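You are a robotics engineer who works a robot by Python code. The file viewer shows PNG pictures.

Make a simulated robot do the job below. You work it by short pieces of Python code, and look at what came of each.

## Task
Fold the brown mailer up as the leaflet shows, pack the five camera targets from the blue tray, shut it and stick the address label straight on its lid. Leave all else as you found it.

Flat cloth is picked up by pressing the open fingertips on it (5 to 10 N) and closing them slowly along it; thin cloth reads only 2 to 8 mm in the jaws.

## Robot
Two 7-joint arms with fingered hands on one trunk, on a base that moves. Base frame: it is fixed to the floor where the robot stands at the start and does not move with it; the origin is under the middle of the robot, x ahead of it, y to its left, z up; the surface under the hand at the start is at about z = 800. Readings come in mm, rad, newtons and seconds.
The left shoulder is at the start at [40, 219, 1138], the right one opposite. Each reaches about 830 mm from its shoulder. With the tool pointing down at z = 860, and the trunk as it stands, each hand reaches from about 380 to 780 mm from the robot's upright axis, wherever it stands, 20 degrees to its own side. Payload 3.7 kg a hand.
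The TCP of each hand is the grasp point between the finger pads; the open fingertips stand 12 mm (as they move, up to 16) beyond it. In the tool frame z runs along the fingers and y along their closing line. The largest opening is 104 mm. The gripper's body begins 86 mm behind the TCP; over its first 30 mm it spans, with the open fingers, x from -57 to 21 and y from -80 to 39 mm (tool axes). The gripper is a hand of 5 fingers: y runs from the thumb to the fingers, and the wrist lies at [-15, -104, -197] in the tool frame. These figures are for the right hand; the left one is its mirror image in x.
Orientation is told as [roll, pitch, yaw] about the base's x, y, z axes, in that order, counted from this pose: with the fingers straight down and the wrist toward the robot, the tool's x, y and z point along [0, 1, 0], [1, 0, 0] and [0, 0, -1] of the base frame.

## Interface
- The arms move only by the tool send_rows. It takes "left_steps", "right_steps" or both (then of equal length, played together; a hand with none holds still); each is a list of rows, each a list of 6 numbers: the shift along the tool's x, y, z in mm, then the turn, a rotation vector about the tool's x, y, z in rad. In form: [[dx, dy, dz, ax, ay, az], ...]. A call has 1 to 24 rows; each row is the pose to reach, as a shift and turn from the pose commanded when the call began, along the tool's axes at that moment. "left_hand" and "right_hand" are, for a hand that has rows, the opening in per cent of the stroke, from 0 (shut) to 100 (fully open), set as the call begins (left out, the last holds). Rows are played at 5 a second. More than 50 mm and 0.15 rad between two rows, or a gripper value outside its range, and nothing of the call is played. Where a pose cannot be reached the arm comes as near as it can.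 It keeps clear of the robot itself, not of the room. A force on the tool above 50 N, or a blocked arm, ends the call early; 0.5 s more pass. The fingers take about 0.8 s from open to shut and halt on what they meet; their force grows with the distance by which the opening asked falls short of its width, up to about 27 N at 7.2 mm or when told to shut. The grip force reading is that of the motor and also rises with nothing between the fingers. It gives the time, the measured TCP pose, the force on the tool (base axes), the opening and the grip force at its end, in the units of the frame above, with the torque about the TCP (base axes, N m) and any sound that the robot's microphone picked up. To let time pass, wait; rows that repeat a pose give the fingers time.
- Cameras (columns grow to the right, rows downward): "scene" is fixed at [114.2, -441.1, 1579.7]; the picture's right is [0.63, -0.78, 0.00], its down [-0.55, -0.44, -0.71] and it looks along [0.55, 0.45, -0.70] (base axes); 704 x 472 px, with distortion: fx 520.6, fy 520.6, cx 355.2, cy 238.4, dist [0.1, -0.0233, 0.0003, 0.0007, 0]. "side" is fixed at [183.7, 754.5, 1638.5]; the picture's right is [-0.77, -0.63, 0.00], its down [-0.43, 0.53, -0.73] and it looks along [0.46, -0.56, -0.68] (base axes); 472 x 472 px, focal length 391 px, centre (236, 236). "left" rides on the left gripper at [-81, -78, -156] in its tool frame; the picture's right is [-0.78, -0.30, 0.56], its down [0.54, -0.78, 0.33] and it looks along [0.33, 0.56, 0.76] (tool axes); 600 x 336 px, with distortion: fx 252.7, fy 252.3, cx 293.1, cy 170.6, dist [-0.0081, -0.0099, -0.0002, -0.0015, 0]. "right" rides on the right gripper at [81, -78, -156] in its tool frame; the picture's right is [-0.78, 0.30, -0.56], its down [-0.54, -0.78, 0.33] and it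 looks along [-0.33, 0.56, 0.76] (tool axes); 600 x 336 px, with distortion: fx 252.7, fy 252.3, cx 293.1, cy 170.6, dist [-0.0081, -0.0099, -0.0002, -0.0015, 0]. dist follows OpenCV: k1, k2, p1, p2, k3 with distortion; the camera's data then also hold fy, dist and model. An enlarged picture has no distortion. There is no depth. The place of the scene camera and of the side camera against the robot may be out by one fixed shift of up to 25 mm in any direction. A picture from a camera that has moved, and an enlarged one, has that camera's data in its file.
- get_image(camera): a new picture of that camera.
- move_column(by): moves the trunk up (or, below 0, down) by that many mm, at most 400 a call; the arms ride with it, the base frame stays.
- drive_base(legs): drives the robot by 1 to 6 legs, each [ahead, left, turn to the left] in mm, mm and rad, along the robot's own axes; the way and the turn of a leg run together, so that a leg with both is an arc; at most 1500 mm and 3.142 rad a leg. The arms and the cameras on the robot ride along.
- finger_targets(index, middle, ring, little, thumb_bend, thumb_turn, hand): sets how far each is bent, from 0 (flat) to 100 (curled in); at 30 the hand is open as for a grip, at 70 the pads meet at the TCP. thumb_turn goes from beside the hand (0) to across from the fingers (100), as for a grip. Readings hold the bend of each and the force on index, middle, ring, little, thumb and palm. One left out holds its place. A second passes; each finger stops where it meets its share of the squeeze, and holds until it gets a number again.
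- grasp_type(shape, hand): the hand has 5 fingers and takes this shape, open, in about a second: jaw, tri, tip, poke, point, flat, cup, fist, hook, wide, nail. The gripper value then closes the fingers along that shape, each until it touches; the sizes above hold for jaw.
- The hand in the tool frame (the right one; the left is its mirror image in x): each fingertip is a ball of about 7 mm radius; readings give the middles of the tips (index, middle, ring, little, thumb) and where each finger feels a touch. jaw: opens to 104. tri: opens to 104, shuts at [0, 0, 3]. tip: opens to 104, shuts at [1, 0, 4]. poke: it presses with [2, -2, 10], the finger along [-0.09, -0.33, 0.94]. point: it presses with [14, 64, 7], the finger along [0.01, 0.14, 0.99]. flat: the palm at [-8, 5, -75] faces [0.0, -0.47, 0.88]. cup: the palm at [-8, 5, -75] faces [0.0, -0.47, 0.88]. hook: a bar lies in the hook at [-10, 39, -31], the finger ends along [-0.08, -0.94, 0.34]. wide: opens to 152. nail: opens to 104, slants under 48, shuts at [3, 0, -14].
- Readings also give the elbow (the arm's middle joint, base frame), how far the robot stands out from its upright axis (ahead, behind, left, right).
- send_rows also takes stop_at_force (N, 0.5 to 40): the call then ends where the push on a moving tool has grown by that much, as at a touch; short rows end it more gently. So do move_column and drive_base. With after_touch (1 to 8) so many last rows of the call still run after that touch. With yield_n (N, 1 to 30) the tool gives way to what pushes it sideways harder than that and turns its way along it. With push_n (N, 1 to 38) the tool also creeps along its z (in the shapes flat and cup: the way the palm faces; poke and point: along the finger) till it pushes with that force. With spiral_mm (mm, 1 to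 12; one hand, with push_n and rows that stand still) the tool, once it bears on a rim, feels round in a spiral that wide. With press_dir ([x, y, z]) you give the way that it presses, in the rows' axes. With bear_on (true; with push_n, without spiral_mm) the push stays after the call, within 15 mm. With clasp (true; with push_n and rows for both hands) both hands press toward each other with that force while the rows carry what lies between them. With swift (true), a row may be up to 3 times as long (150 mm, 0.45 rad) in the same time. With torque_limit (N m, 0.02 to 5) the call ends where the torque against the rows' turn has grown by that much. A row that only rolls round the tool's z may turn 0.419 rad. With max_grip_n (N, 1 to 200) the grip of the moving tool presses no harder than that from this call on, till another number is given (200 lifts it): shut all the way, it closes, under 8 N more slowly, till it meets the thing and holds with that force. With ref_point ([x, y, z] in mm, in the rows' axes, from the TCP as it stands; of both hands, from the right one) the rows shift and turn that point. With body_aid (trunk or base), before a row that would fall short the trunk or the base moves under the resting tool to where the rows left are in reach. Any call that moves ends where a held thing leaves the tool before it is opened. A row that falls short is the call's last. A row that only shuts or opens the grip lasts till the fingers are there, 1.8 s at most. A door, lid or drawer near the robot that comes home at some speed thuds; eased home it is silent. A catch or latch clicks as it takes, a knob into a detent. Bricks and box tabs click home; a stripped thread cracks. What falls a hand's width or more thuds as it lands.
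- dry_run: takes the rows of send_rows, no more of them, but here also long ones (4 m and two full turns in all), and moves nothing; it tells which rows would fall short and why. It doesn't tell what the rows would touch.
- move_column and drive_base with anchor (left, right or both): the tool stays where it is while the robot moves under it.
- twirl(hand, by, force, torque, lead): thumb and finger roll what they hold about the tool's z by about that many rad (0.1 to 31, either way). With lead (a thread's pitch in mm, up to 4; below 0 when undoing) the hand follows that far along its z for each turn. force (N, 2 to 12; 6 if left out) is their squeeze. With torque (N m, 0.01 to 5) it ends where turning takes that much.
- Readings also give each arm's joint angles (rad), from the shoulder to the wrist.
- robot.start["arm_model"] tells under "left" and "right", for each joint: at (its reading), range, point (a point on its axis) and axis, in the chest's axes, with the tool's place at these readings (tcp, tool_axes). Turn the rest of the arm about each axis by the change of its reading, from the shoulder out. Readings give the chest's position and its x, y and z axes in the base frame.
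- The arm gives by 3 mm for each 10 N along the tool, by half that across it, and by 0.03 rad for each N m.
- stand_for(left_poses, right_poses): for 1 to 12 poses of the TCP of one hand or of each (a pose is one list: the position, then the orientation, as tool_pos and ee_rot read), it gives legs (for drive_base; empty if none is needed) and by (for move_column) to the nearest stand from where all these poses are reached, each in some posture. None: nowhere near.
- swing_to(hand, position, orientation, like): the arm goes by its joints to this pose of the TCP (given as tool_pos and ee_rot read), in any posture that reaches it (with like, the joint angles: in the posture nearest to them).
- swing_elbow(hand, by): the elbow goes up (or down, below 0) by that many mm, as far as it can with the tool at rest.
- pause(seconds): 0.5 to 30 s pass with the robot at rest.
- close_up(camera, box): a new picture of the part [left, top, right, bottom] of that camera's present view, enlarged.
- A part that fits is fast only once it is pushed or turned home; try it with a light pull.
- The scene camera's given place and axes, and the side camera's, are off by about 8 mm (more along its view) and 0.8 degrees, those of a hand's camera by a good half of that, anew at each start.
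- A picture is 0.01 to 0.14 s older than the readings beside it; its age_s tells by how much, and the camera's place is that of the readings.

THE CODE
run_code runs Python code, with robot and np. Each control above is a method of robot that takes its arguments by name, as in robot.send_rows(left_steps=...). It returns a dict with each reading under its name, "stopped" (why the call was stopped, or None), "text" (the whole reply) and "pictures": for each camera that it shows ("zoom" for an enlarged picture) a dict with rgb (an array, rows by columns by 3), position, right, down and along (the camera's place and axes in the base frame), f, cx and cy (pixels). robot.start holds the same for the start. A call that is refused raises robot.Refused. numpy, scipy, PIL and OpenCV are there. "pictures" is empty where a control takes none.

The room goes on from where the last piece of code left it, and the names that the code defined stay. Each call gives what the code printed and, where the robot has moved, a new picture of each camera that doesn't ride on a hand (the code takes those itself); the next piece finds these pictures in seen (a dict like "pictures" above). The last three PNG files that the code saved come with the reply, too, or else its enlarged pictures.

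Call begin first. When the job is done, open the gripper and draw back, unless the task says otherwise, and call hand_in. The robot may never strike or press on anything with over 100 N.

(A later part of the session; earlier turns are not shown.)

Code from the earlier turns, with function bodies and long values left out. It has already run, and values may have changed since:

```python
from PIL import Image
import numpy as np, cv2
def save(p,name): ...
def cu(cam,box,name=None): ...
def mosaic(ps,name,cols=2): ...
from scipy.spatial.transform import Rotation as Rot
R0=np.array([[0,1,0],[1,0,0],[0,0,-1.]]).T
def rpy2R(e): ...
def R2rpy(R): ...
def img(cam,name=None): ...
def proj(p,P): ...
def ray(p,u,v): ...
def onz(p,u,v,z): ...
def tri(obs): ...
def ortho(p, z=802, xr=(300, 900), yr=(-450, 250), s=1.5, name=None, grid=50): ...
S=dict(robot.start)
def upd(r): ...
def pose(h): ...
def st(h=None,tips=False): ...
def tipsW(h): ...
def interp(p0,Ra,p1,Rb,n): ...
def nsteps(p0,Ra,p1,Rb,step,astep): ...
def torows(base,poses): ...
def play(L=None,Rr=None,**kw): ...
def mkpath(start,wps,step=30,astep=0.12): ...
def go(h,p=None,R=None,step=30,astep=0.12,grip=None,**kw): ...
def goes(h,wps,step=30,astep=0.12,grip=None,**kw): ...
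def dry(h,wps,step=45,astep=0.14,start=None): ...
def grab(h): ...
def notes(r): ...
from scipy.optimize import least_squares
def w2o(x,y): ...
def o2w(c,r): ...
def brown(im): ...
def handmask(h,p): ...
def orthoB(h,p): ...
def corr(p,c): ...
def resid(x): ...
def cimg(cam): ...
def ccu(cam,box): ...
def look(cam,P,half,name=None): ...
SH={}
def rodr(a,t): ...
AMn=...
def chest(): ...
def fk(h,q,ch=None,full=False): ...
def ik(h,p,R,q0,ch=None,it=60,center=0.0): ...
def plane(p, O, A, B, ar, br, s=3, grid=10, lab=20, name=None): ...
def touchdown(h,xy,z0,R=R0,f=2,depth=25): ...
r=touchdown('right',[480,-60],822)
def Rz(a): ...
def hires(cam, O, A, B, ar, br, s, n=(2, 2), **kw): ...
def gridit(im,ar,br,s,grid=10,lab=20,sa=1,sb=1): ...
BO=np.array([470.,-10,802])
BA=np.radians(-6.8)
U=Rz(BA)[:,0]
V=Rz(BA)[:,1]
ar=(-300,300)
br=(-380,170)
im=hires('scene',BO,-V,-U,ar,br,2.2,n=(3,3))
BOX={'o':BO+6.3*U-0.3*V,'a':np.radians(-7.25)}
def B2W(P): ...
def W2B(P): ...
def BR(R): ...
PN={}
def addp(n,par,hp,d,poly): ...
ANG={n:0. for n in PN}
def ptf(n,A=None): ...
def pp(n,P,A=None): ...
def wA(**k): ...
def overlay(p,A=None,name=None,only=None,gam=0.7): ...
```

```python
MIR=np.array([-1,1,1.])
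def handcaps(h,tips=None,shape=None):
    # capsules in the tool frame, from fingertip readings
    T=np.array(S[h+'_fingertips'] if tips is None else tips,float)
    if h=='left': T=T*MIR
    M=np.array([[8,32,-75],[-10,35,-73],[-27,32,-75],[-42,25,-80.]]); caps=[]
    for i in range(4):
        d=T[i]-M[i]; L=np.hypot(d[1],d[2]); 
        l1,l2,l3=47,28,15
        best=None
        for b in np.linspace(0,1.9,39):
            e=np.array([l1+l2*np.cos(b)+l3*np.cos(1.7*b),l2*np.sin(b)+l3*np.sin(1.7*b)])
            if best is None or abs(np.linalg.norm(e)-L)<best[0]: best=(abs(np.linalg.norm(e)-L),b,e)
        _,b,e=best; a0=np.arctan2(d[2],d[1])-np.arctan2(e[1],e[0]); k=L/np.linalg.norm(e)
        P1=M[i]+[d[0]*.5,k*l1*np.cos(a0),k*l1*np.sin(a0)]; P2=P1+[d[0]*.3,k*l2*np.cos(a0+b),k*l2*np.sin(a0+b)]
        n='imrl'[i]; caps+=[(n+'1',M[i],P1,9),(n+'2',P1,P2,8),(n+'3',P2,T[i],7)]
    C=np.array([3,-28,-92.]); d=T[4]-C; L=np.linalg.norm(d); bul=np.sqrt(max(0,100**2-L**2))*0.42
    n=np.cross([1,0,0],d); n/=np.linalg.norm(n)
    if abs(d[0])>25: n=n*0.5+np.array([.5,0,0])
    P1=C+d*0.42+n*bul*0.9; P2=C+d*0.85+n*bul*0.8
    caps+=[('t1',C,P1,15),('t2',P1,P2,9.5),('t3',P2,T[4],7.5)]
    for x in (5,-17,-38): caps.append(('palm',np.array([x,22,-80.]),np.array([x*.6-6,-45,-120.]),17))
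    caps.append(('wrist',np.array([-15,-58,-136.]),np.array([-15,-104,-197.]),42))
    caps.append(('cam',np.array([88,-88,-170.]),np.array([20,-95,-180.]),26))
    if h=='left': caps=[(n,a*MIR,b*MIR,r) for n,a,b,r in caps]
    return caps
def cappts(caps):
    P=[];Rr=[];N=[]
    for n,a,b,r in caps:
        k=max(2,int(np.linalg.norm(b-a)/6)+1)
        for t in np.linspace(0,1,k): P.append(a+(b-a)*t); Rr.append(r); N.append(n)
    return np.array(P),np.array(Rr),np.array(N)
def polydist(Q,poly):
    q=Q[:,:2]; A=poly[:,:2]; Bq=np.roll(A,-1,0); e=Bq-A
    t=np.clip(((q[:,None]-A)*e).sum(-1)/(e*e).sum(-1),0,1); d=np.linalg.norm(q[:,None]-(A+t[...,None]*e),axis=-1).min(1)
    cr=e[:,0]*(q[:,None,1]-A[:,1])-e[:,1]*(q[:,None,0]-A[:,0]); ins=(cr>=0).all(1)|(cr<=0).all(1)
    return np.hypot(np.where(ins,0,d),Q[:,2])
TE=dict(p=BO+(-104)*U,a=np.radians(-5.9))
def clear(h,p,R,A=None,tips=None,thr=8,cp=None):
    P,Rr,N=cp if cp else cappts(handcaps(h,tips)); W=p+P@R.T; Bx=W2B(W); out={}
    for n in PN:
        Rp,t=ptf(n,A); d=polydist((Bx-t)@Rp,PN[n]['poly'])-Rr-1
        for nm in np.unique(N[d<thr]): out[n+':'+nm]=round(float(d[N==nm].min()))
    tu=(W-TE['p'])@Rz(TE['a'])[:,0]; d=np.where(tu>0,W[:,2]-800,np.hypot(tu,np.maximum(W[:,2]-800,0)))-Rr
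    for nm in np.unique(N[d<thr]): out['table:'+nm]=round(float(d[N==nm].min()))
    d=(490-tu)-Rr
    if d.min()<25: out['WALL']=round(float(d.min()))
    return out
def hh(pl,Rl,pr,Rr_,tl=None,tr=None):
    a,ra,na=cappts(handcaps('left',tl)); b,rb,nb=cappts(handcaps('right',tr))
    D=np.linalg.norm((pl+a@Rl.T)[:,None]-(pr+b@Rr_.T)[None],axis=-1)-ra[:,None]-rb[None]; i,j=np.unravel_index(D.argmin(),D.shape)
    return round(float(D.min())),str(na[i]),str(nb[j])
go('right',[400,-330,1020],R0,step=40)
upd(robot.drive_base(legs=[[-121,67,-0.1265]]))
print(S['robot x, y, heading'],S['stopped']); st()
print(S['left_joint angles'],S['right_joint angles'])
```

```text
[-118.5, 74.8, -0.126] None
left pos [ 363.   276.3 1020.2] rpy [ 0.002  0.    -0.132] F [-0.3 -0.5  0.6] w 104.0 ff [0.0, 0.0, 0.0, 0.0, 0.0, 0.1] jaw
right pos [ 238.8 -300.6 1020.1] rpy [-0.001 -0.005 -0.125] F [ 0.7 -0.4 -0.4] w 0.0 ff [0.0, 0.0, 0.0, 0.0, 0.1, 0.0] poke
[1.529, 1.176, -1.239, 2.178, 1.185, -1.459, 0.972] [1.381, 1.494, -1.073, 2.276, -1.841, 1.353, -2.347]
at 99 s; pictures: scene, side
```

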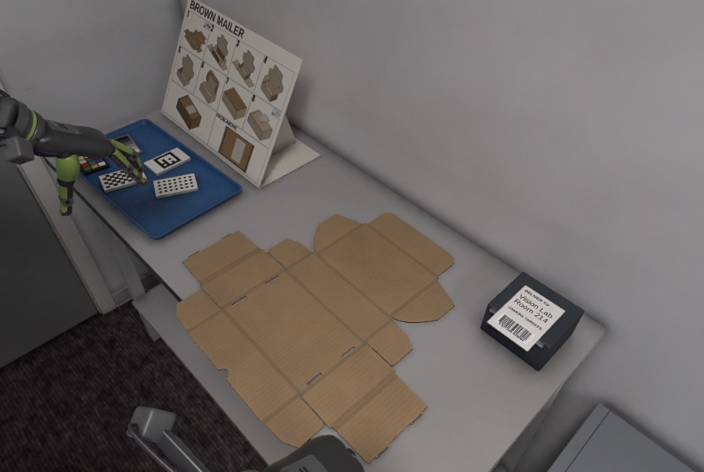

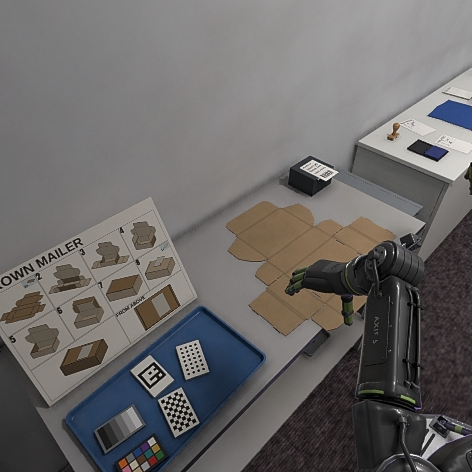

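```python
def E(r=0,p=0,y=0): return BR(rpy2R(np.radians([r,p,y])))
def tp(tipB,R,loc): return B2W(tipB)-R@np.asarray(loc,float)
def sim(h,wps,q0=None,start=None,ch=None,show=True):
    q=np.array(S[h+'_joint angles'] if q0 is None else q0); s=start or pose(h); worst=0
    for w in wps:
        P=mkpath(s,[w],40,0.15)
        for p,R in P:
            q,e,a=ik(h,p,R,q,ch,it=25,center=0.05); worst=max(worst,e+a*100)
        s=P[-1]
        if show: print('   ',np.round(q,2),round(e,1),round(a,3),'elbow',np.round(fk(h,q,ch,True)[2][3]))
    return q,worst
def dry(h,wps):
    rows=torows(pose(h),[(np.array(p,float),R) for p,R in wps])
    t=robot.dry_run(**{h+'_steps':rows})['text']; return ' | '.join(l for l in t.split('\n') if 'fingertips at' not in l)
RL=E(0,0,-80); pl=B2W([12,45,13])
wl=[(pl+[0,0,80],RL),(pl,RL)]
print(dry('left',wl)); sim('left',wl)
RF=E(0,-35,10); loc=SH['flat'][1]
def arcF(th,r=55,off=8,v=-25):
    t=np.radians(th); return np.array([-71.7-r*np.cos(t)-off*np.sin(t),v,r*np.sin(t)-off*np.cos(t)])
wr=[(tp([-200,-25,60],RF,loc),RF),(tp([-190,-25,-28],RF,loc),RF),(tp([-127,-25,-28],RF,loc),RF)]+[(tp(arcF(t),RF,loc),RF) for t in (0,30,60,90,120)]
print(dry('right',wr)); sim('right',wr)
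for (p,R),t in zip(wr,[0,0,0,0,30,60,90,120]): print(t,clear('right',p,R,wA(F=t),SH['flat']),hh(pl,RL,p,R,None,SH['flat']))
print(clear('left',pl,RL,wA(F=125)))
```

```text
every row is in reach
    [ 1.35  0.22 -1.21  0.8   1.71 -1.22 -0.94] 0.0 0.0 elbow [ 261.  301. 1080.]
    [ 1.22  0.16 -1.19  0.66  1.67 -1.14 -1.09] 0.0 0.0 elbow [ 251.  283. 1043.]
right hand would fall short: row 1, 2, 3, 4, 5, 6, 7, 8 (row 1: joint 4 at its end (1 is at the shoulder); short by 298.0 mm and 0.506 rad; another posture of the arm reaches the last pose; with body_aid the robot looks for a place from which the rows are in reach)
    [ 1.56 -0.18 -2.54  2.28 -2.83  1.98 -0.46] 29.9 0.115 elbow [ 210. -115. 1122.]
    [ 1.33 -0.2  -2.54  2.01 -2.83  1.95 -0.54] 50.3 0.214 elbow [ 197. -109. 1055.]
    [ 1.42 -0.15 -2.54  1.9  -2.83  1.75 -0.59] 47.3 0.224 elbow [ 205. -125. 1081.]
    [ 1.47 -0.15 -2.54  1.96 -2.83  1.77 -0.57] 43.8 0.2 elbow [ 208. -127. 1095.]
    [ 1.54 -0.14 -2.54  2.04 -2.83  1.78 -0.55] 38.3 0.169 elbow [ 211. -130. 1118.]
    [ 1.62 -0.12 -2.54  2.07 -2.83  1.73 -0.54] 33.6 0.149 elbow [ 212. -137. 1142.]
    [ 1.68 -0.09 -2.54  2.04 -2.83  1.64 -0.56] 31.4 0.146 elbow [ 211. -146. 1160.]
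    [ 1.69 -0.07 -2.54  1.95 -2.83  1.53 -0.6 ] 31.6 0.158 elbow [ 211. -153. 1163.]
0 {} (177, 'cam', 'i3')
0 {} (196, 'i3', 'm3')
0 {'F:i2': 4, 'F:i3': 5, 'F:r2': 7} (135, 'i3', 'm3')
0 {'F:i2': 0, 'F:i3': -6, 'F:l2': 1, 'F:l3': 2, 'F:m2': -7, 'F:m3': -6, 'F:r2': -7, 'F:r3': -6} (131, 'i3', 'm3')
30 {'F:i2': 2, 'F:i3': 1, 'F:l2': 8, 'F:m2': 0, 'F:m3': 0, 'F:r2': -1, 'F:r3': 0} (125, 'i2', 'm3')
60 {'F:m2': 8, 'F:m3': 0, 'F:r3': 6} (107, 'i1', 'm3')
90 {'F:m3': 0, 'F:r3': 6} (79, 'i1', 'm3')
120 {'F:m3': 0, 'F:r3': 5} (51, 'i1', 'm3')
{'base:i3': 2, 'base:m3': 1, 'base:r3': 5, 'base:t3': 2, 'SL:t3': 7, 'table:i3': 4, 'table:m3': 3, 'table:r3': 7, 'table:t3': 4}
at 99 s; pictures: scene, side
```

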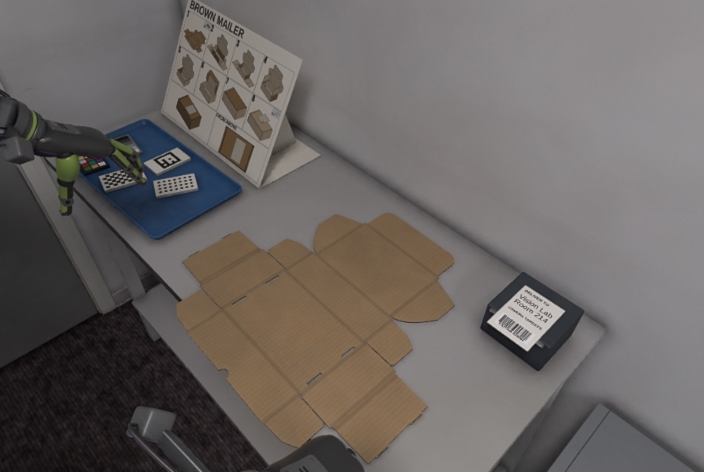

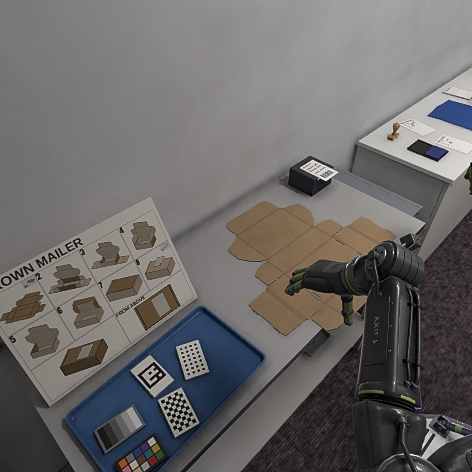

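```python
def margin(h,q): r=AMn[h]['rng']; return float(np.minimum(q-r[:,0],r[:,1]-q).min())
SEEDS=[[1.2,0.9,-1.2,1.8,1.3,-1.3,0.8],[1.2,0.9,-1.2,1.8,-1.8,1.3,-2.3],[0.3,0.6,-0.6,1.8,1.3,-0.6,-0.8],[0.3,0.6,-0.6,1.8,-1.5,0.6,2.0],[0.8,0.6,-1.2,1.5,0,-1,0],[0.8,0.6,-1.2,1.5,0,1,0],[0.8,0.6,-1.2,1.5,2,-1,-1.5]]
def search(h,wps,dz=0,dx=0,dy=0,seeds=None,show=True):
    c,Rc=chest(); ch=(c+Rc@[dx,dy,dz],Rc); res=[]
    for s in seeds or SEEDS:
        q,e,a=ik(h,*wps[0],s,ch,it=60,center=0.1)
        if e>2 or a>0.02: continue
        q0=q.copy(); worst=0; mg=margin(h,q); ez=9e9; st_=wps[0]; j6=9
        for w in wps[1:]:
            for p,R in mkpath(st_,[w],40,0.15):
                q,e,a=ik(h,p,R,q,ch,it=14,center=0.05); worst=max(worst,e+100*a); mg=min(mg,margin(h,q)); ez=min(ez,fk(h,q,ch,True)[2][3][2]); j6=min(j6,abs(q[5]))
            st_=w
        res.append((round(worst,1),round(mg,2),round(min(ez,9999)),round(j6,2),np.round(q0,2).tolist(),np.round(q,2).tolist()))
    res.sort(key=lambda r:(r[0]>2,-r[1]))
    if show:
        for r in res[:3]: print('    ',r)
    return res
for yaw,pit in [(10,-35),(35,-35),(55,-35),(35,-20)]:
    RF=E(0,pit,yaw)
    wr=[(tp([-200,-25,60],RF,loc),RF),(tp([-190,-25,-28],RF,loc),RF),(tp([-127,-25,-28],RF,loc),RF)]+[(tp(arcF(t),RF,loc),RF) for t in (0,60,120)]
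    for dz in (0,-80):
        print(yaw,pit,dz); search('right',wr,dz=dz)
```

```text
10 -35 0
     (np.float64(0.0), 0.24, 869, np.float64(1.08), [0.25, 0.6, -1.46, 2.27, -0.91, -1.39, 1.38], [0.43, 0.52, -1.19, 1.96, -0.59, -1.08, 1.33])
     (np.float64(0.0), 0.24, 849, np.float64(0.89), [-0.1, 0.51, -1.1, 2.27, -0.97, -1.12, 1.17], [0.24, 0.42, -0.95, 1.96, -0.61, -0.96, 1.12])
     (np.float64(0.0), 0.22, 826, np.float64(0.13), [-0.71, -0.13, -0.46, 2.27, -0.58, -0.4, 0.21], [-0.11, 0.01, -0.46, 1.96, -0.48, -0.65, 0.44])
10 -35 -80
35 -35 0
     (np.float64(0.0), 0.2, 910, np.float64(0.39), [0.19, 0.97, -1.21, 2.31, -0.74, -0.66, 1.38], [0.59, 0.82, -1.24, 1.91, -0.4, -0.44, 1.34])
     (np.float64(0.0), 0.2, 852, np.float64(0.17), [-0.47, 0.43, -0.35, 2.31, 0.35, -0.46, -0.16], [0.06, 0.44, -0.46, 1.91, 0.53, -0.49, -0.1])
     (np.float64(0.0), 0.2, 826, np.float64(0.51), [-0.56, -0.04, -0.06, 2.31, -2.34, 0.76, 2.23], [-0.06, -0.06, -0.02, 1.91, -2.39, 0.85, 2.31])
35 -35 -80
55 -35 0
     (np.float64(0.0), 0.36, 938, np.float64(0.01), [0.23, 1.09, -1.01, 2.15, -0.01, -0.07, 0.76], [0.86, 0.89, -1.45, 1.66, 0.02, 0.13, 1.01])
     (np.float64(0.0), 0.36, 883, np.float64(0.23), [-0.14, 0.88, -0.52, 2.15, 1.28, -0.31, -0.69], [0.35, 0.68, -0.66, 1.66, 1.65, -0.48, -0.97])
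     (np.float64(0.0), 0.36, 872, np.float64(0.42), [-0.23, 0.73, -0.35, 2.15, -1.82, 0.48, 2.33], [0.3, 0.63, -0.57, 1.66, -1.56, 0.55, 2.18])
55 -35 -80
     (np.float64(0.0), 0.15, 903, np.float64(0.01), [0.45, 1.23, -1.08, 2.36, 0.21, -0.2, 0.75], [1.19, 0.99, -1.67, 1.85, 0.35, 0.04, 0.88])
     (np.float64(0.0), 0.15, 847, np.float64(0.24), [-0.11, 0.91, -0.36, 2.36, 1.08, -0.5, -0.31], [0.46, 0.78, -0.66, 1.85, 1.45, -0.54, -0.59])
     (np.float64(0.0), 0.15, 774, np.float64(0.73), [-0.22, 0.55, -0.1, 2.36, -1.97, 0.86, 2.56], [0.25, 0.41, -0.21, 1.85, -1.89, 0.96, 2.42])
35 -20 0
     (np.float64(0.0), 0.03, 950, np.float64(0.66), [0.52, 1.0, -1.35, 2.48, -0.14, -0.95, 1.09], [0.83, 0.85, -1.34, 2.03, 0.26, -0.69, 0.92])
     (np.float64(0.0), 0.03, 859, np.float64(0.67), [-0.27, 0.51, -0.44, 2.48, 0.23, -0.99, 0.13], [0.22, 0.48, -0.51, 2.03, 0.49, -0.95, 0.09])
     (np.float64(0.0), 0.03, 828, np.float64(0.94), [-0.44, -0.15, -0.08, 2.48, -2.73, 1.23, 2.5], [0.06, -0.11, -0.03, 2.03, -2.71, 1.25, 2.57])
35 -20 -80
at 99 s; pictures: none, as the robot has not moved
```

```python
RF=E(0,-35,20)
p=tp([-190,-120,220],RF,loc)
q,e,a=ik('right',p,RF,[0.4,0.8,-1.3,2.2,-0.6,-1.0,1.3],center=0.1); print(p,np.round(q,2),e,a)
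def swing(h,p,R,q):
    r=upd(robot.swing_to(hand=h,position=[float(x) for x in p],orientation=[float(x) for x in R2rpy(R)],like=[float(x) for x in q])); print('  swing',notes(r),S[h+'_joint angles']); return r
swing('right',p,RF,q); st('right')
upd(robot.grasp_type(shape='flat',hand='right')); loc=np.array(S['right_fingertips'][1]); print(S['right_fingertips'])
wr=[(tp([-200,-25,60],RF,loc),RF),(tp([-190,-25,-28],RF,loc),RF),(tp([-127,-25,-28],RF,loc),RF)]+[(tp(arcF(t),RF,loc),RF) for t in (0,30,60,90,120)]
print(dry('right',wr))
goes('left',[(pl+[0,0,120],RL),(pl+[0,0,10],RL)],step=35)
r=go('left',pl-[0,0,6],RL,step=2,stop_at_force=2.5); st('left',True)
```

```text
[ 197.44161671 -112.65431023  954.62361136] [ 1.75  1.24 -2.54  2.48 -0.72 -0.89  2.07] 75.05136026629317 0.12738158896845586
Traceback (most recent call last):
  File "code18", line 7, in <module>
    swing('right',p,RF,q); st('right')
    ~~~~~^^^^^^^^^^^^^^^^
  File "code18", line 6, in swing
    r=upd(robot.swing_to(hand=h,position=[float(x) for x in p],orientation=[float(x) for x in R2rpy(R)],like=[float(x) for x in q])); print('  swing',notes(r),S[h+'_joint angles']); return r
          ~~~~~~~~~~~~~~^^^^^^^^^^^^^^^^^^^^^^^^^^^^^^^^^^^^^^^^^^^^^^^^^^^^^^^^^^^^^^^^^^^^^^^^^^^^^^^^^^^^^^^^^^^^^^^^^^^^^^^^^^^
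Refused: it found no way there; nothing moved
at 99 s; pictures: scene, side
```

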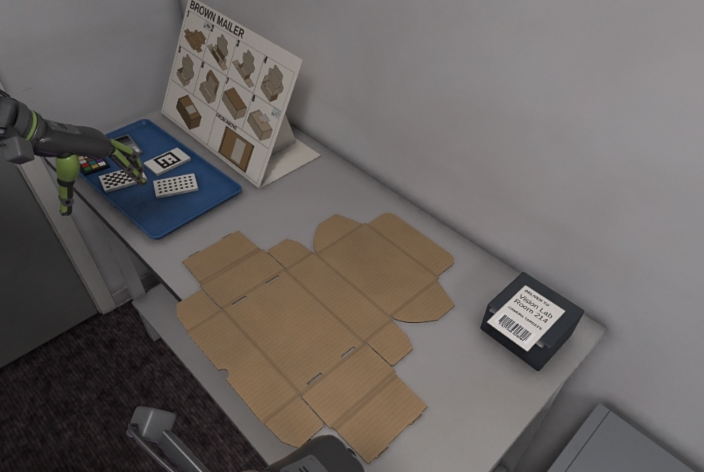

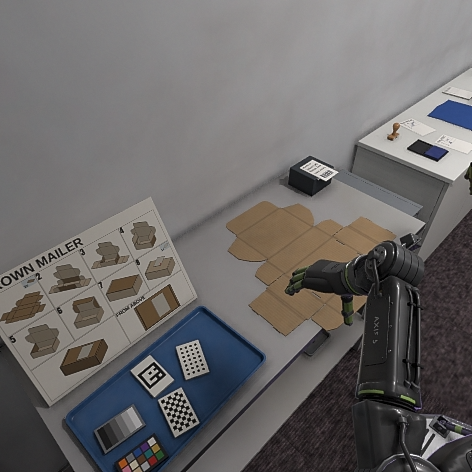

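```python
Rm=E(0,-20,20); p=B2W([-40,-170,220])
q,e,a=ik('right',p,Rm,[0.8,0.8,-1.3,2.0,0.0,-1.0,1.2],center=0.1); print(p,np.round(q,2),e,a)
assert e<2
swing('right',p,Rm,q); st('right')
upd(robot.grasp_type(shape='flat',hand='right')); loc=np.array(S['right_fingertips'][1]); print(S['right_fingertips'])
wr=[(tp([-100,-60,130],RF,loc),RF),(tp([-190,-25,60],RF,loc),RF),(tp([-180,-25,-28],RF,loc),RF),(tp([-127,-25,-28],RF,loc),RF)]+[(tp(arcF(t),RF,loc),RF) for t in (0,30,60,90,120)]
print(dry('right',wr)); sim('right',wr)
```

```text
[ 415.08613877 -174.63671733 1021.        ] [ 1.32  0.98 -1.16  1.96  0.92 -0.99  0.72] 0.0025971600844548574 5.9927929392621715e-06
  swing  [1.292, 0.981, -1.122, 1.981, 0.911, -1.018, 0.705]
right pos [ 414.3 -175.8 1022.2] rpy [-0.003 -0.346  0.227] F [ 0.1  0.6 -0.1] w 0.0 ff [0.1, 0.0, 0.0, 0.0, 0.0, 0.0] poke
[[11.8, 93.3, -20.2], [-11.2, 104.0, -16.5], [-31.8, 92.6, -19.3], [-56.3, 68.8, -29.4], [43.2, 55.0, -46.4]]
every row is in reach
    [ 0.53  0.87 -1.24  2.33 -0.4  -1.02  1.31] 0.0 0.0 elbow [ -18. -390.  960.]
    [ 0.2   0.75 -1.33  2.29 -0.85 -1.07  1.38] 0.0 0.0 elbow [ -78. -353.  905.]
    [ 0.11  0.67 -1.29  1.96 -1.06 -0.89  1.61] 0.0 0.0 elbow [ -93. -331.  886.]
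    [ 0.19  0.63 -1.22  1.88 -0.94 -0.8   1.57] 0.0 0.0 elbow [ -68. -324.  883.]
    [ 0.2   0.65 -1.2   1.95 -0.87 -0.82  1.5 ] 0.0 0.0 elbow [ -67. -329.  887.]
    [ 0.22  0.67 -1.19  2.04 -0.78 -0.86  1.41] 0.0 0.0 elbow [ -62. -335.  892.]
    [ 0.28  0.67 -1.16  2.08 -0.66 -0.88  1.33] 0.0 0.0 elbow [ -48. -338.  897.]
    [ 0.35  0.66 -1.14  2.05 -0.57 -0.86  1.29] 0.0 0.0 elbow [ -31. -337.  901.]
    [ 0.4   0.63 -1.12  1.96 -0.52 -0.81  1.28] 0.0 0.0 elbow [ -15. -331.  902.]
at 105 s; pictures: scene, side
```

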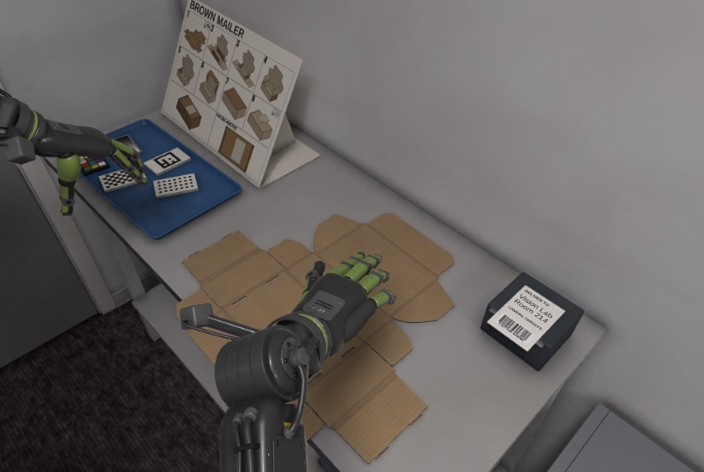

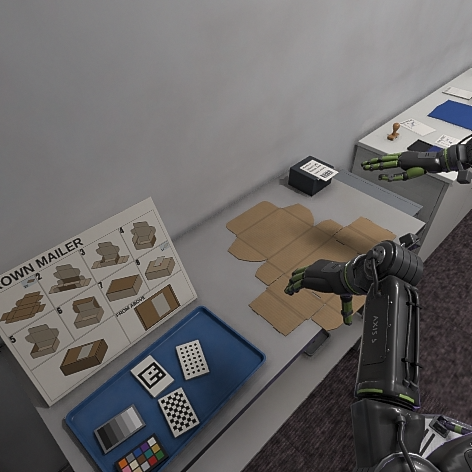

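```python
goes('right',wr[:3],step=30)
goes('left',[(pl+[0,0,120],RL),(pl+[0,0,10],RL)],step=35)
r=go('left',pl-[0,0,6],RL,step=2,stop_at_force=2.5); st('left',True)
def hold(h,n=6):
    r=upd(robot.send_rows(**{h+'_steps':[[0]*6]*5},push_n=n,bear_on=True)); print('  hold',notes(r)); st(h); return r
hold('left',7)
print(W2B(tipsW('right')).round(1))
overlay(cimg('right'),name='a.png',only=['F']);
```

```text
>> stopped in row 8 (left hand): the force on the tool changed by as much as was asked; the commanded pose now lies on the row's line, as far along as the tool got
  STOPPED stopped in row 8 (left hand): the force on the tool changed by as much as was asked; the commanded pose now lies on the row's line, as far along as the tool got
left pos [494.3  31.6 814.3] rpy [ 5.000e-03 -1.000e-03 -1.525e+00] F [-0.3  0.3  1.3] w 104.0 ff [0.0, 1.4, 0.0, 0.0, 0.0, 0.0] jaw
   tips [[491.1, -26.6, 811.2], [508.3, -27.0, 810.2], [524.4, -26.7, 814.5], [540.0, -23.7, 833.5], [491.8, 90.2, 811.5]]
  hold 
left pos [494.8  30.4 813.3] rpy [ 1.000e-03 -1.100e-02 -1.525e+00] F [-0.8  1.8  6.9] w 103.8 ff [0.1, 6.4, 0.0, 0.0, 0.0, 0.1] jaw
[[-196.    -5.   -30.4]
 [-177.7  -22.1  -26.2]
 [-178.7  -45.9  -27. ]
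 [-194.1  -74.7  -29.7]
 [-248.8    7.9  -32.5]]
at 116 s; pictures: scene, side, a.png
```

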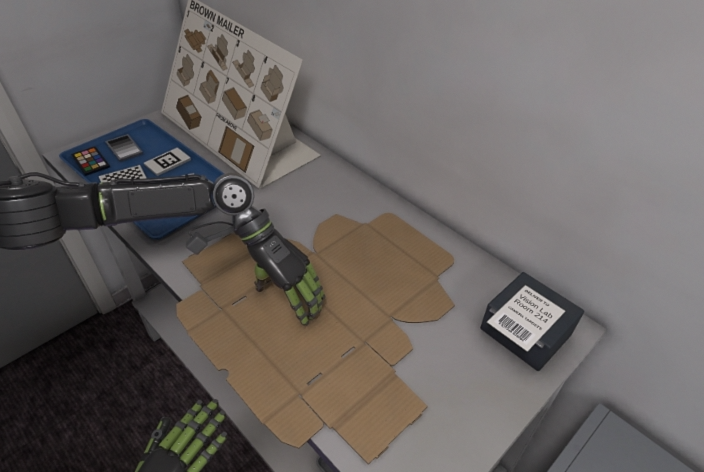

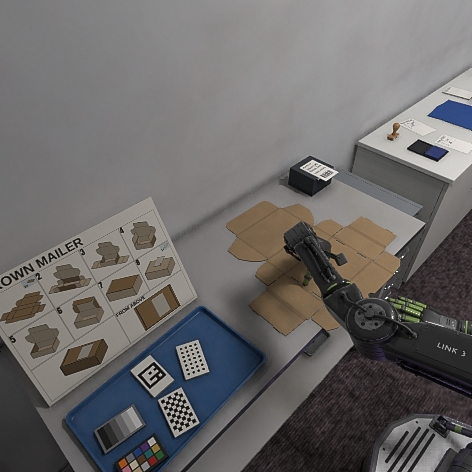

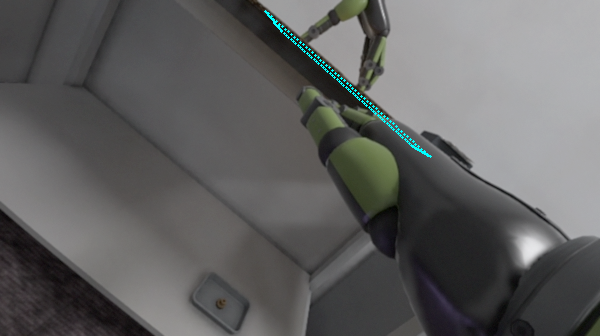

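```python
r=upd(robot.send_rows(left_steps=[[0,0,0,-0.018,0,0]]*6,push_n=8,bear_on=True)); st('left')
go('right',*wr[3],step=15); st('right')
for t in (-10,0,10,20,30,45,60):
    go('right',tp(arcF(t),RF,loc),RF,step=5)
    print(t,np.round(W2B(tipsW('right')[1]),1),S['right_finger forces'],S['right_wrist_force'],'L',S['left_finger forces'])
overlay(look('scene',B2W([-40,0,20]),150),wA(F=60),name='a.png',only=['F','base','FEL','FER']);
```

```text
left pos [494.8  31.2 812.2] rpy [ 0.004 -0.024 -1.528] F [-1.   2.2  7.8] w 103.9 ff [0.0, 6.7, 0.0, 0.1, 1.2, 0.0] jaw
right pos [269.4 -27.  700. ] rpy [ 0.004 -0.611  0.221] F [-0.1  0.1  0.2] w 0.0 ff [0.0, 0.0, 0.0, 0.0, 0.0, 0.0] flat
-10 [-124.   -24.5  -13.5] [0.0, 0.6, 0.2, 0.0, 0.1, 0.0] [-0.7, -0.2, -0.5] L [0.1, 7.2, 0.0, 0.0, 1.1, 0.0]
0 [-127.2  -24.8   -5.2] [0.1, 0.1, 0.6, 0.1, 0.1, 0.0] [0.4, -0.2, -1.1] L [0.1, 6.5, 0.1, 0.0, 1.4, 0.1]
10 [-126.9  -24.     1.1] [0.0, 2.6, 0.0, 0.1, 0.0, 0.0] [0.8, -0.3, -2.4] L [0.0, 6.1, 0.0, 0.1, 3.4, 0.0]
20 [-126.6  -23.6   13.5] [0.0, 3.4, 0.1, 0.1, 0.1, 0.1] [-0.5, -0.6, -3.0] L [0.1, 3.4, 0.0, 0.1, 5.7, 0.0]
30 [-122.5  -24.5   21.2] [0.0, 4.4, 0.1, 0.0, 0.0, 0.0] [-2.2, 0.8, -3.2] L [0.0, 3.0, 0.0, 0.0, 7.3, 0.0]
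45 [-120.   -26.    40.2] [0.0, 4.9, 0.1, 0.0, 0.1, 0.0] [-2.3, 0.5, -3.1] L [0.2, 2.8, 0.1, 0.0, 8.0, 0.0]
60 [-107.   -26.3   46.2] [0.0, 6.3, 0.1, 0.1, 0.0, 0.1] [-4.3, -0.4, -4.7] L [0.6, 3.1, 0.0, 0.0, 7.8, 0.0]
at 127 s; pictures: scene, side, a.png
```

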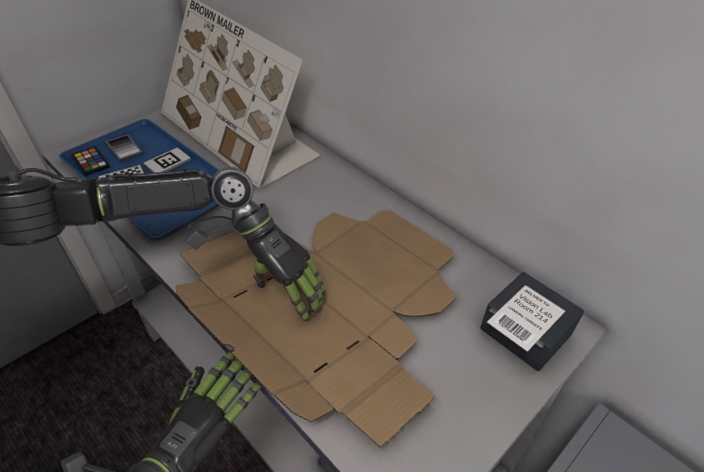

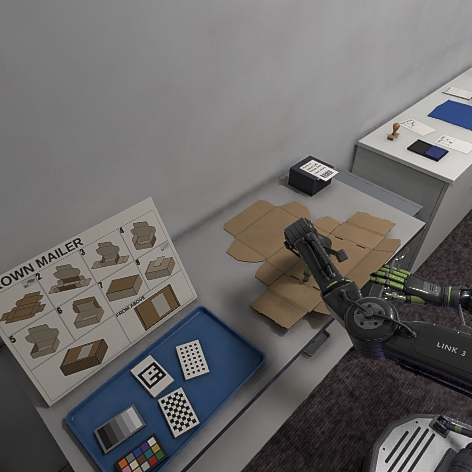

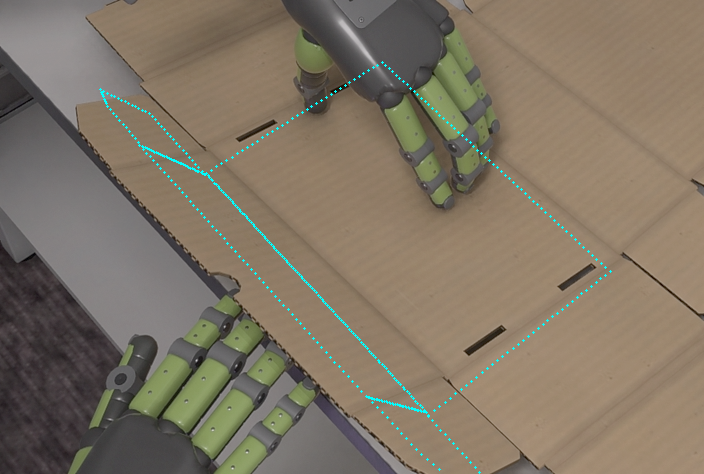

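```python
st(tips=True); print(W2B(tipsW('left')).round(1))
a=overlay(cimg('right'),wA(F=0),only=['base','SL','SR']); b=overlay(cimg('left'),wA(F=0),only=['base','SL','SR'])
mosaic([a,b],'a.png',cols=1)
overlay(look('side',B2W([-40,0,20]),200),wA(F=0),name='b.png',only=['base','SL','SR']);
```

```text
left pos [495.4  29.7 825.4] rpy [ 0.008 -0.012 -1.524] F [ 5.7 -1.9 10.3] w 94.0 ff [0.6, 3.1, 0.0, 0.0, 7.8, 0.0] jaw
   tips [[491.4, -29.7, 823.9], [510.3, -29.4, 822.6], [525.6, -28.5, 826.3], [541.1, -25.4, 845.3], [494.2, 85.8, 823.7]]
right pos [291.8 -29.  771. ] rpy [ 0.    -0.622  0.221] F [-4.3 -0.4 -4.7] w 95.9 ff [0.0, 6.3, 0.1, 0.1, 0.0, 0.1] flat
   tips [[351.8, -4.7, 846.0], [366.8, -23.6, 847.2], [362.8, -45.8, 847.5], [344.3, -73.7, 844.5], [300.5, 15.2, 841.4]]
[[ 17.4 -16.6  22.9]
 [ 36.1 -13.9  21.6]
 [ 51.2 -11.1  25.3]
 [ 66.1  -6.   44.3]
 [  5.6  98.3  22.7]]
at 130 s; pictures: a.png, b.png
```

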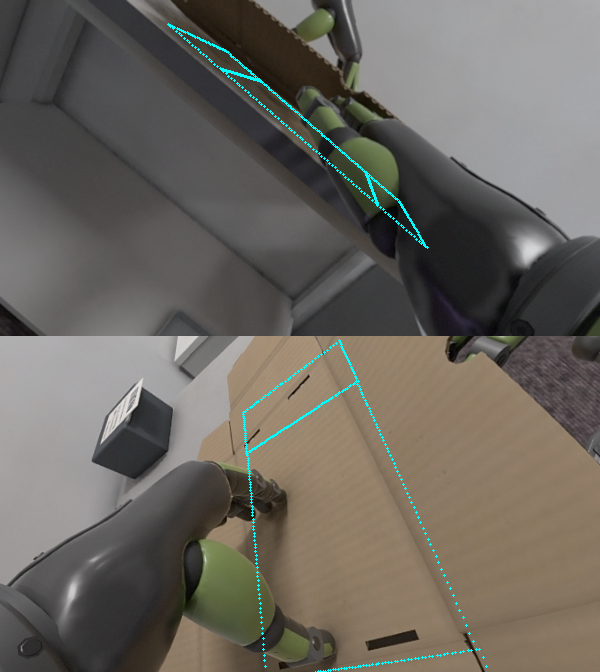

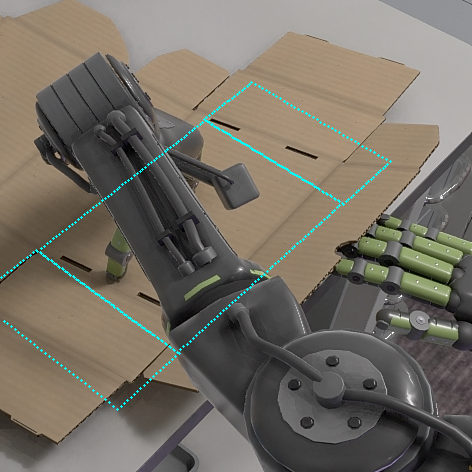

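```python
for t in (45,30,20,10,0,-15):
    go('right',tp(arcF(t),RF,loc),RF,step=5)
    print(t,np.round(W2B(tipsW('right')[1]),1),S['right_finger forces'],S['right_wrist_force'],'L',S['left_finger forces'],S['left_tool_pos'])
go('right',*wr[2],step=15)
go('left',pose('left')[0]+[0,0,40],RL,step=15)
overlay(look('scene',B2W([40,0,0]),220),name='a.png');
overlay(cimg('right'),only=['F','FEL','FER'],name='b.png');
```

```text
45 [-114.9  -23.4   44.8] [0.0, 2.8, 0.1, 0.0, 0.0, 0.0] [-1.8, 0.6, -1.6] L [0.2, 1.7, 0.1, 0.1, 3.6, 0.1] [493.6, 31.0, 824.6]
30 [-123.3  -22.8   20.5] [0.0, 2.0, 0.1, 0.0, 0.1, 0.0] [0.5, 1.1, -2.0] L [0.0, 0.9, 0.1, 0.1, 3.8, 0.1] [495.0, 31.6, 817.4]
20 [-126.4  -25.4   14.9] [0.0, 2.1, 0.0, 0.0, 0.0, 0.0] [-0.2, -0.6, -1.8] L [0.0, 2.8, 0.0, 0.1, 3.2, 0.0] [493.9, 31.3, 815.5]
10 [-127.   -24.5    5.8] [0.0, 1.8, 0.0, 0.1, 0.0, 0.0] [-0.2, -0.7, -1.8] L [0.0, 5.0, 0.0, 0.0, 0.9, 0.1] [493.1, 30.7, 813.3]
0 [-126.   -26.5   -2.8] [0.0, 0.0, 0.0, 0.1, 0.1, 0.0] [0.2, -0.4, 0.3] L [0.1, 4.4, 0.1, 0.0, 2.2, 0.0] [493.2, 30.0, 811.8]
-15 [-124.1  -25.4  -17.3] [0.1, 0.1, 0.0, 0.1, 0.0, 0.0] [0.5, 0.2, 0.0] L [0.0, 5.4, 0.0, 0.0, 3.5, 0.1] [493.6, 29.7, 812.2]
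at 141 s; pictures: scene, side, a.png, b.png
```

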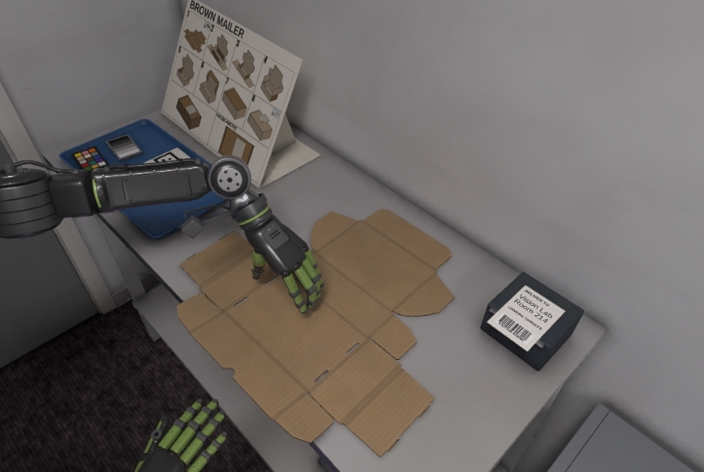

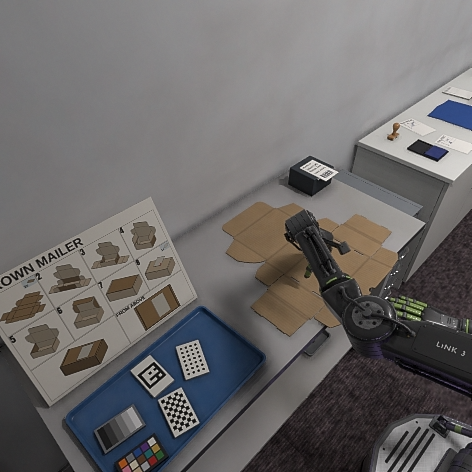

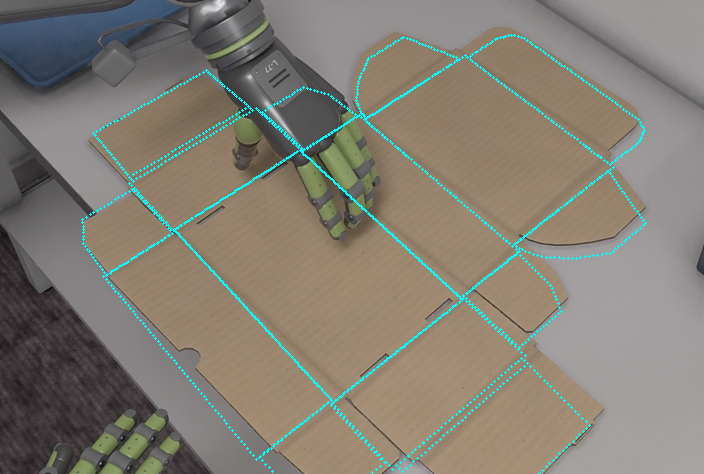

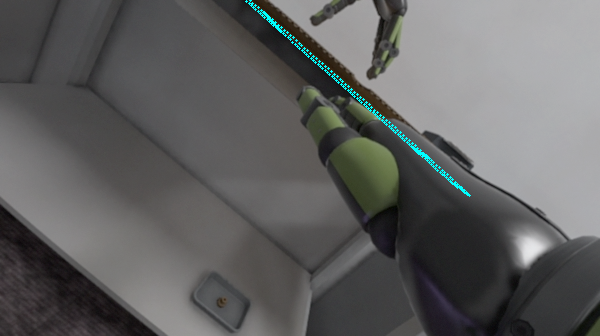

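```python
BOX['t']=np.zeros(2)
def BRot(): return Rz(BOX['a'])@Rot.from_rotvec([BOX['t'][0],BOX['t'][1],0]).as_matrix()
def B2W(P): return BOX['o']+np.asarray(P,float)@BRot().T
def W2B(P): return (np.asarray(P,float)-BOX['o'])@BRot()
def bpts(p,n=350):
    im=cv2.GaussianBlur(np.asarray(p['rgb']).astype(np.float32),(0,0),0.8); R_,G_,B_=im[...,0],im[...,1],im[...,2]; s=im.sum(-1)+10
    br=((R_-B_)/s>0.075)&(R_>G_*1.08)&(s>70)
    br=cv2.morphologyEx(br.astype(np.uint8),cv2.MORPH_OPEN,np.ones((3,3),np.uint8))
    nl,lab,stt,_=cv2.connectedComponentsWithStats(br); br=np.isin(lab,[i for i in range(1,nl) if stt[i,4]>400]).astype(np.uint8)
    occ=((G_>R_*1.05)|(s<170))&(br==0); occ=cv2.morphologyEx(occ.astype(np.uint8),cv2.MORPH_OPEN,np.ones((5,5),np.uint8)); occ=cv2.dilate(occ,np.ones((11,11),np.uint8))
    e=(br>0)&(cv2.erode(br,np.ones((3,3),np.uint8))==0)&(occ==0); e[:3]=0;e[-3:]=0;e[:,:3]=0;e[:,-3:]=0
    v,u=np.nonzero(e); k=np.random.RandomState(0).permutation(len(u))[:n]; return np.c_[u[k],v[k]].astype(float)
def undist(p,uv):
    if p.get('dist') is None: return uv
    K=np.array([[p['f'],0,p['cx']],[0,p['fy'],p['cy']],[0,0,1]]); return cv2.undistortPoints(uv[:,None],K,np.asarray(p['dist'],float),P=K)[:,0]
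def segs(A,only=None):
    a=[];b=[]
    for n in (only or PN):
        P=pp(n,PN[n]['poly'],A); a.append(P); b.append(np.roll(P,-1,0))
    return np.vstack(a),np.vstack(b)
def fit(pics,angs=(),posefit=True,tilt=False,picks=(),scales=(8,3,1.2),prior=0.02):
    data=[]
    for p in pics:
        q={k:v for k,v in p.items() if k!='dist'}; data.append((q,undist(p,bpts(p)),p['f']/np.linalg.norm(p['position']-BOX['o'])))
    o0=BOX['o'].copy(); a0=BOX['a']; t0=BOX['t'].copy(); A0=dict(ANG); k0=3*posefit+3*tilt
    def setx(x):
        if posefit: BOX['o']=o0+[x[0],x[1],0]; BOX['a']=a0+x[2]/150
        if tilt: BOX['o']=BOX['o']*[1,1,0]+[0,0,o0[2]+x[3]]; BOX['t']=t0+x[4:6]/150
        for i,n in enumerate(angs): ANG[n]=A0[n]+x[k0+i]
    def res(x):
        setx(x); a,b=segs(ANG); out=[]
        for q,uv,sc in data:
            if len(uv)==0: continue
            ok=((a-q['position'])@q['along']>30)&((b-q['position'])@q['along']>30)
            A_=proj(q,a[ok]); e=proj(q,b[ok])-A_
            t=np.clip(((uv[:,None]-A_)*e).sum(-1)/((e*e).sum(-1)+1e-9),0,1); out.append(np.linalg.norm(uv[:,None]-(A_+t[...,None]*e),axis=-1).min(1)/sc)
        for p,n,P,uv in picks: out.append(np.repeat((proj(p,pp(n,[*P,0]))-uv)*np.linalg.norm(p['position']-BOX['o'])/p['f'],15))
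        out.append(x*prior); return np.concatenate(out)
    x=np.zeros(k0+len(angs))
    for s in scales: x=least_squares(res,x+0.01,loss='cauchy',f_scale=s,diff_step=None,max_nfev=40).x
    r=res(x); print('  fit o',np.round(BOX['o'],1),'a',round(np.degrees(BOX['a']),2),'tilt',np.round(np.degrees(BOX['t']),1),{n:round(ANG[n],1) for n in angs},'med',round(np.median(abs(r)),2),'in',round(np.mean(abs(r)<2),2))
def views(c=(30,0,30),hs=230): return [look('scene',B2W(c),hs),look('side',B2W(c),hs+60)]
vs=views(); ANG['F']=5; fit(vs,['F'])
mosaic([overlay(v) for v in vs],'a.png')
```

```text
fit o [481.6 -13.3 801. ] a -4.24 tilt [0. 0.] {'F': np.float64(7.3)} med 0.8 in 0.74
at 141 s; pictures: a.png
```

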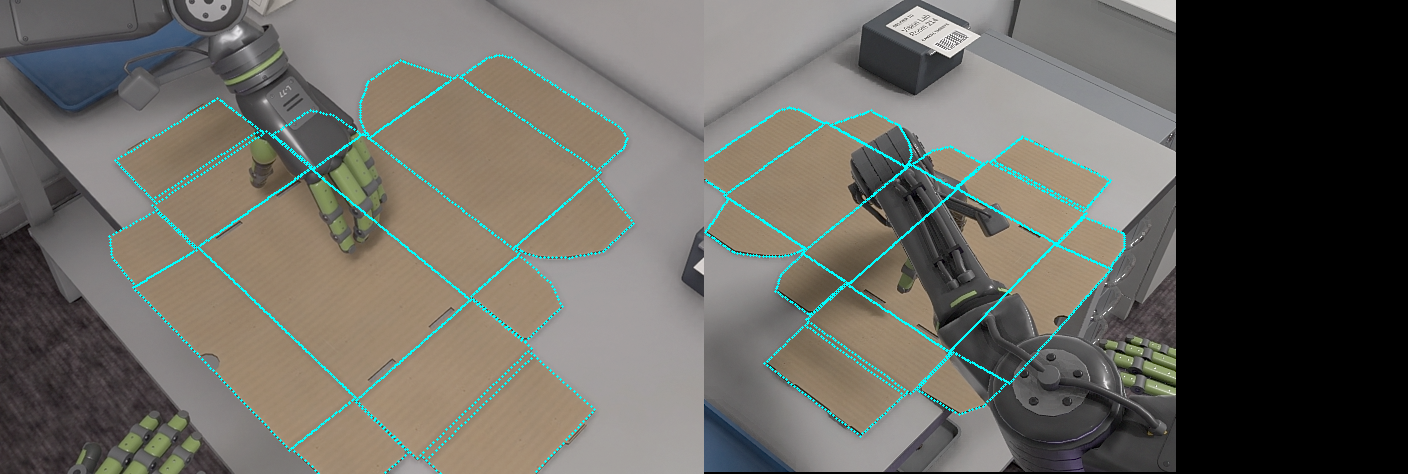

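```python
RL=E(0,0,-85)@Rot.from_rotvec([-0.02,0,0]).as_matrix(); pl=B2W([-12,30,13])
print(clear('left',pl,RL,wA(F=110)))
go('left',pl+[0,0,10],RL,step=15,grip=90)
go('left',pl-[0,0,6],RL,step=2,stop_at_force=3)
r=upd(robot.send_rows(left_steps=[[0]*6]*8,push_n=18)); print(notes(r)); st('left')
upd(robot.pause(seconds=1)); st('left')
RF=E(0,-35,15)
go('right',tp([-127,-15,-28],RF,loc),RF,step=15)
def foldF(ts,r=58):
    for t in ts:
        go('right',tp(arcF(t,r=r,v=-10),RF,loc),RF,step=5)
        print(t,np.round(W2B(tipsW('right')[1]),1),S['right_finger forces'][:4],S['right_wrist_force'],'L',S['left_finger forces'],S['left_tool_pos'][2])
        if S['left_tool_pos'][2]>816 or np.linalg.norm(S['right_wrist_force'])>14: break
foldF([0,10,20,30,45,60])
vs=views(); ANG['F']=55; fit(vs,['F']); mosaic([overlay(v) for v in vs],'a.png')
```

```text
{'base:i3': 4, 'base:m3': 2, 'base:r3': 6, 'base:t3': 1, 'table:i3': 6, 'table:m3': 4, 'table:t3': 3}
  >> stopped in row 8 (left hand): the force on the tool changed by as much as was asked; the commanded pose now lies on the row's line, as far along as the tool got
  STOPPED stopped in row 8 (left hand): the force on the tool changed by as much as was asked; the commanded pose now lies on the row's line, as far along as the tool got

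left pos [472.1  16.5 812.9] rpy [ 0.011 -0.033 -1.564] F [ 0.1  2.2 19. ] w 94.6 ff [0.0, 9.5, 0.0, 0.1, 10.4, 0.1] jaw
left pos [472.   16.3 812.9] rpy [ 0.009 -0.027 -1.565] F [-1.   2.3 18.6] w 94.6 ff [0.0, 9.8, 0.0, 0.1, 8.9, 0.0] jaw
0 [-129.8   -8.2   -5.3] [0.1, 0.1, 0.0, 0.0] [0.7, -0.7, 0.6] L [0.1, 9.2, 0.0, 0.0, 9.9, 0.0] 814.4
10 [-130.7   -6.7    2.8] [0.1, 1.8, 0.1, 0.1] [0.1, 0.7, -2.2] L [0.0, 8.7, 0.1, 0.0, 10.9, 0.1] 814.4
20 [-129.7   -8.2   10.8] [0.0, 3.8, 0.3, 0.1] [-0.6, 2.3, -3.9] L [0.0, 7.7, 0.0, 0.0, 11.7, 0.1] 814.2
30 [-125.5  -10.6   25. ] [0.0, 5.9, 0.0, 0.1] [-1.5, 0.0, -5.9] L [0.0, 9.5, 0.0, 0.0, 10.9, 0.1] 812.1
45 [-118.3  -10.2   42.1] [0.1, 6.1, 0.1, 0.0] [-2.2, -0.2, -5.6] L [0.1, 8.8, 0.0, 0.0, 11.3, 0.0] 811.9
60 [-107.1   -8.4   50.6] [0.0, 5.5, 0.0, 0.0] [-2.3, -0.5, -4.3] L [0.0, 7.5, 0.0, 0.0, 12.9, 0.0] 811.8
  fit o [482.3 -15.8 801. ] a -3.78 tilt [0. 0.] {'F': np.float64(62.7)} med 0.78 in 0.79
at 157 s; pictures: scene, side, a.png
```

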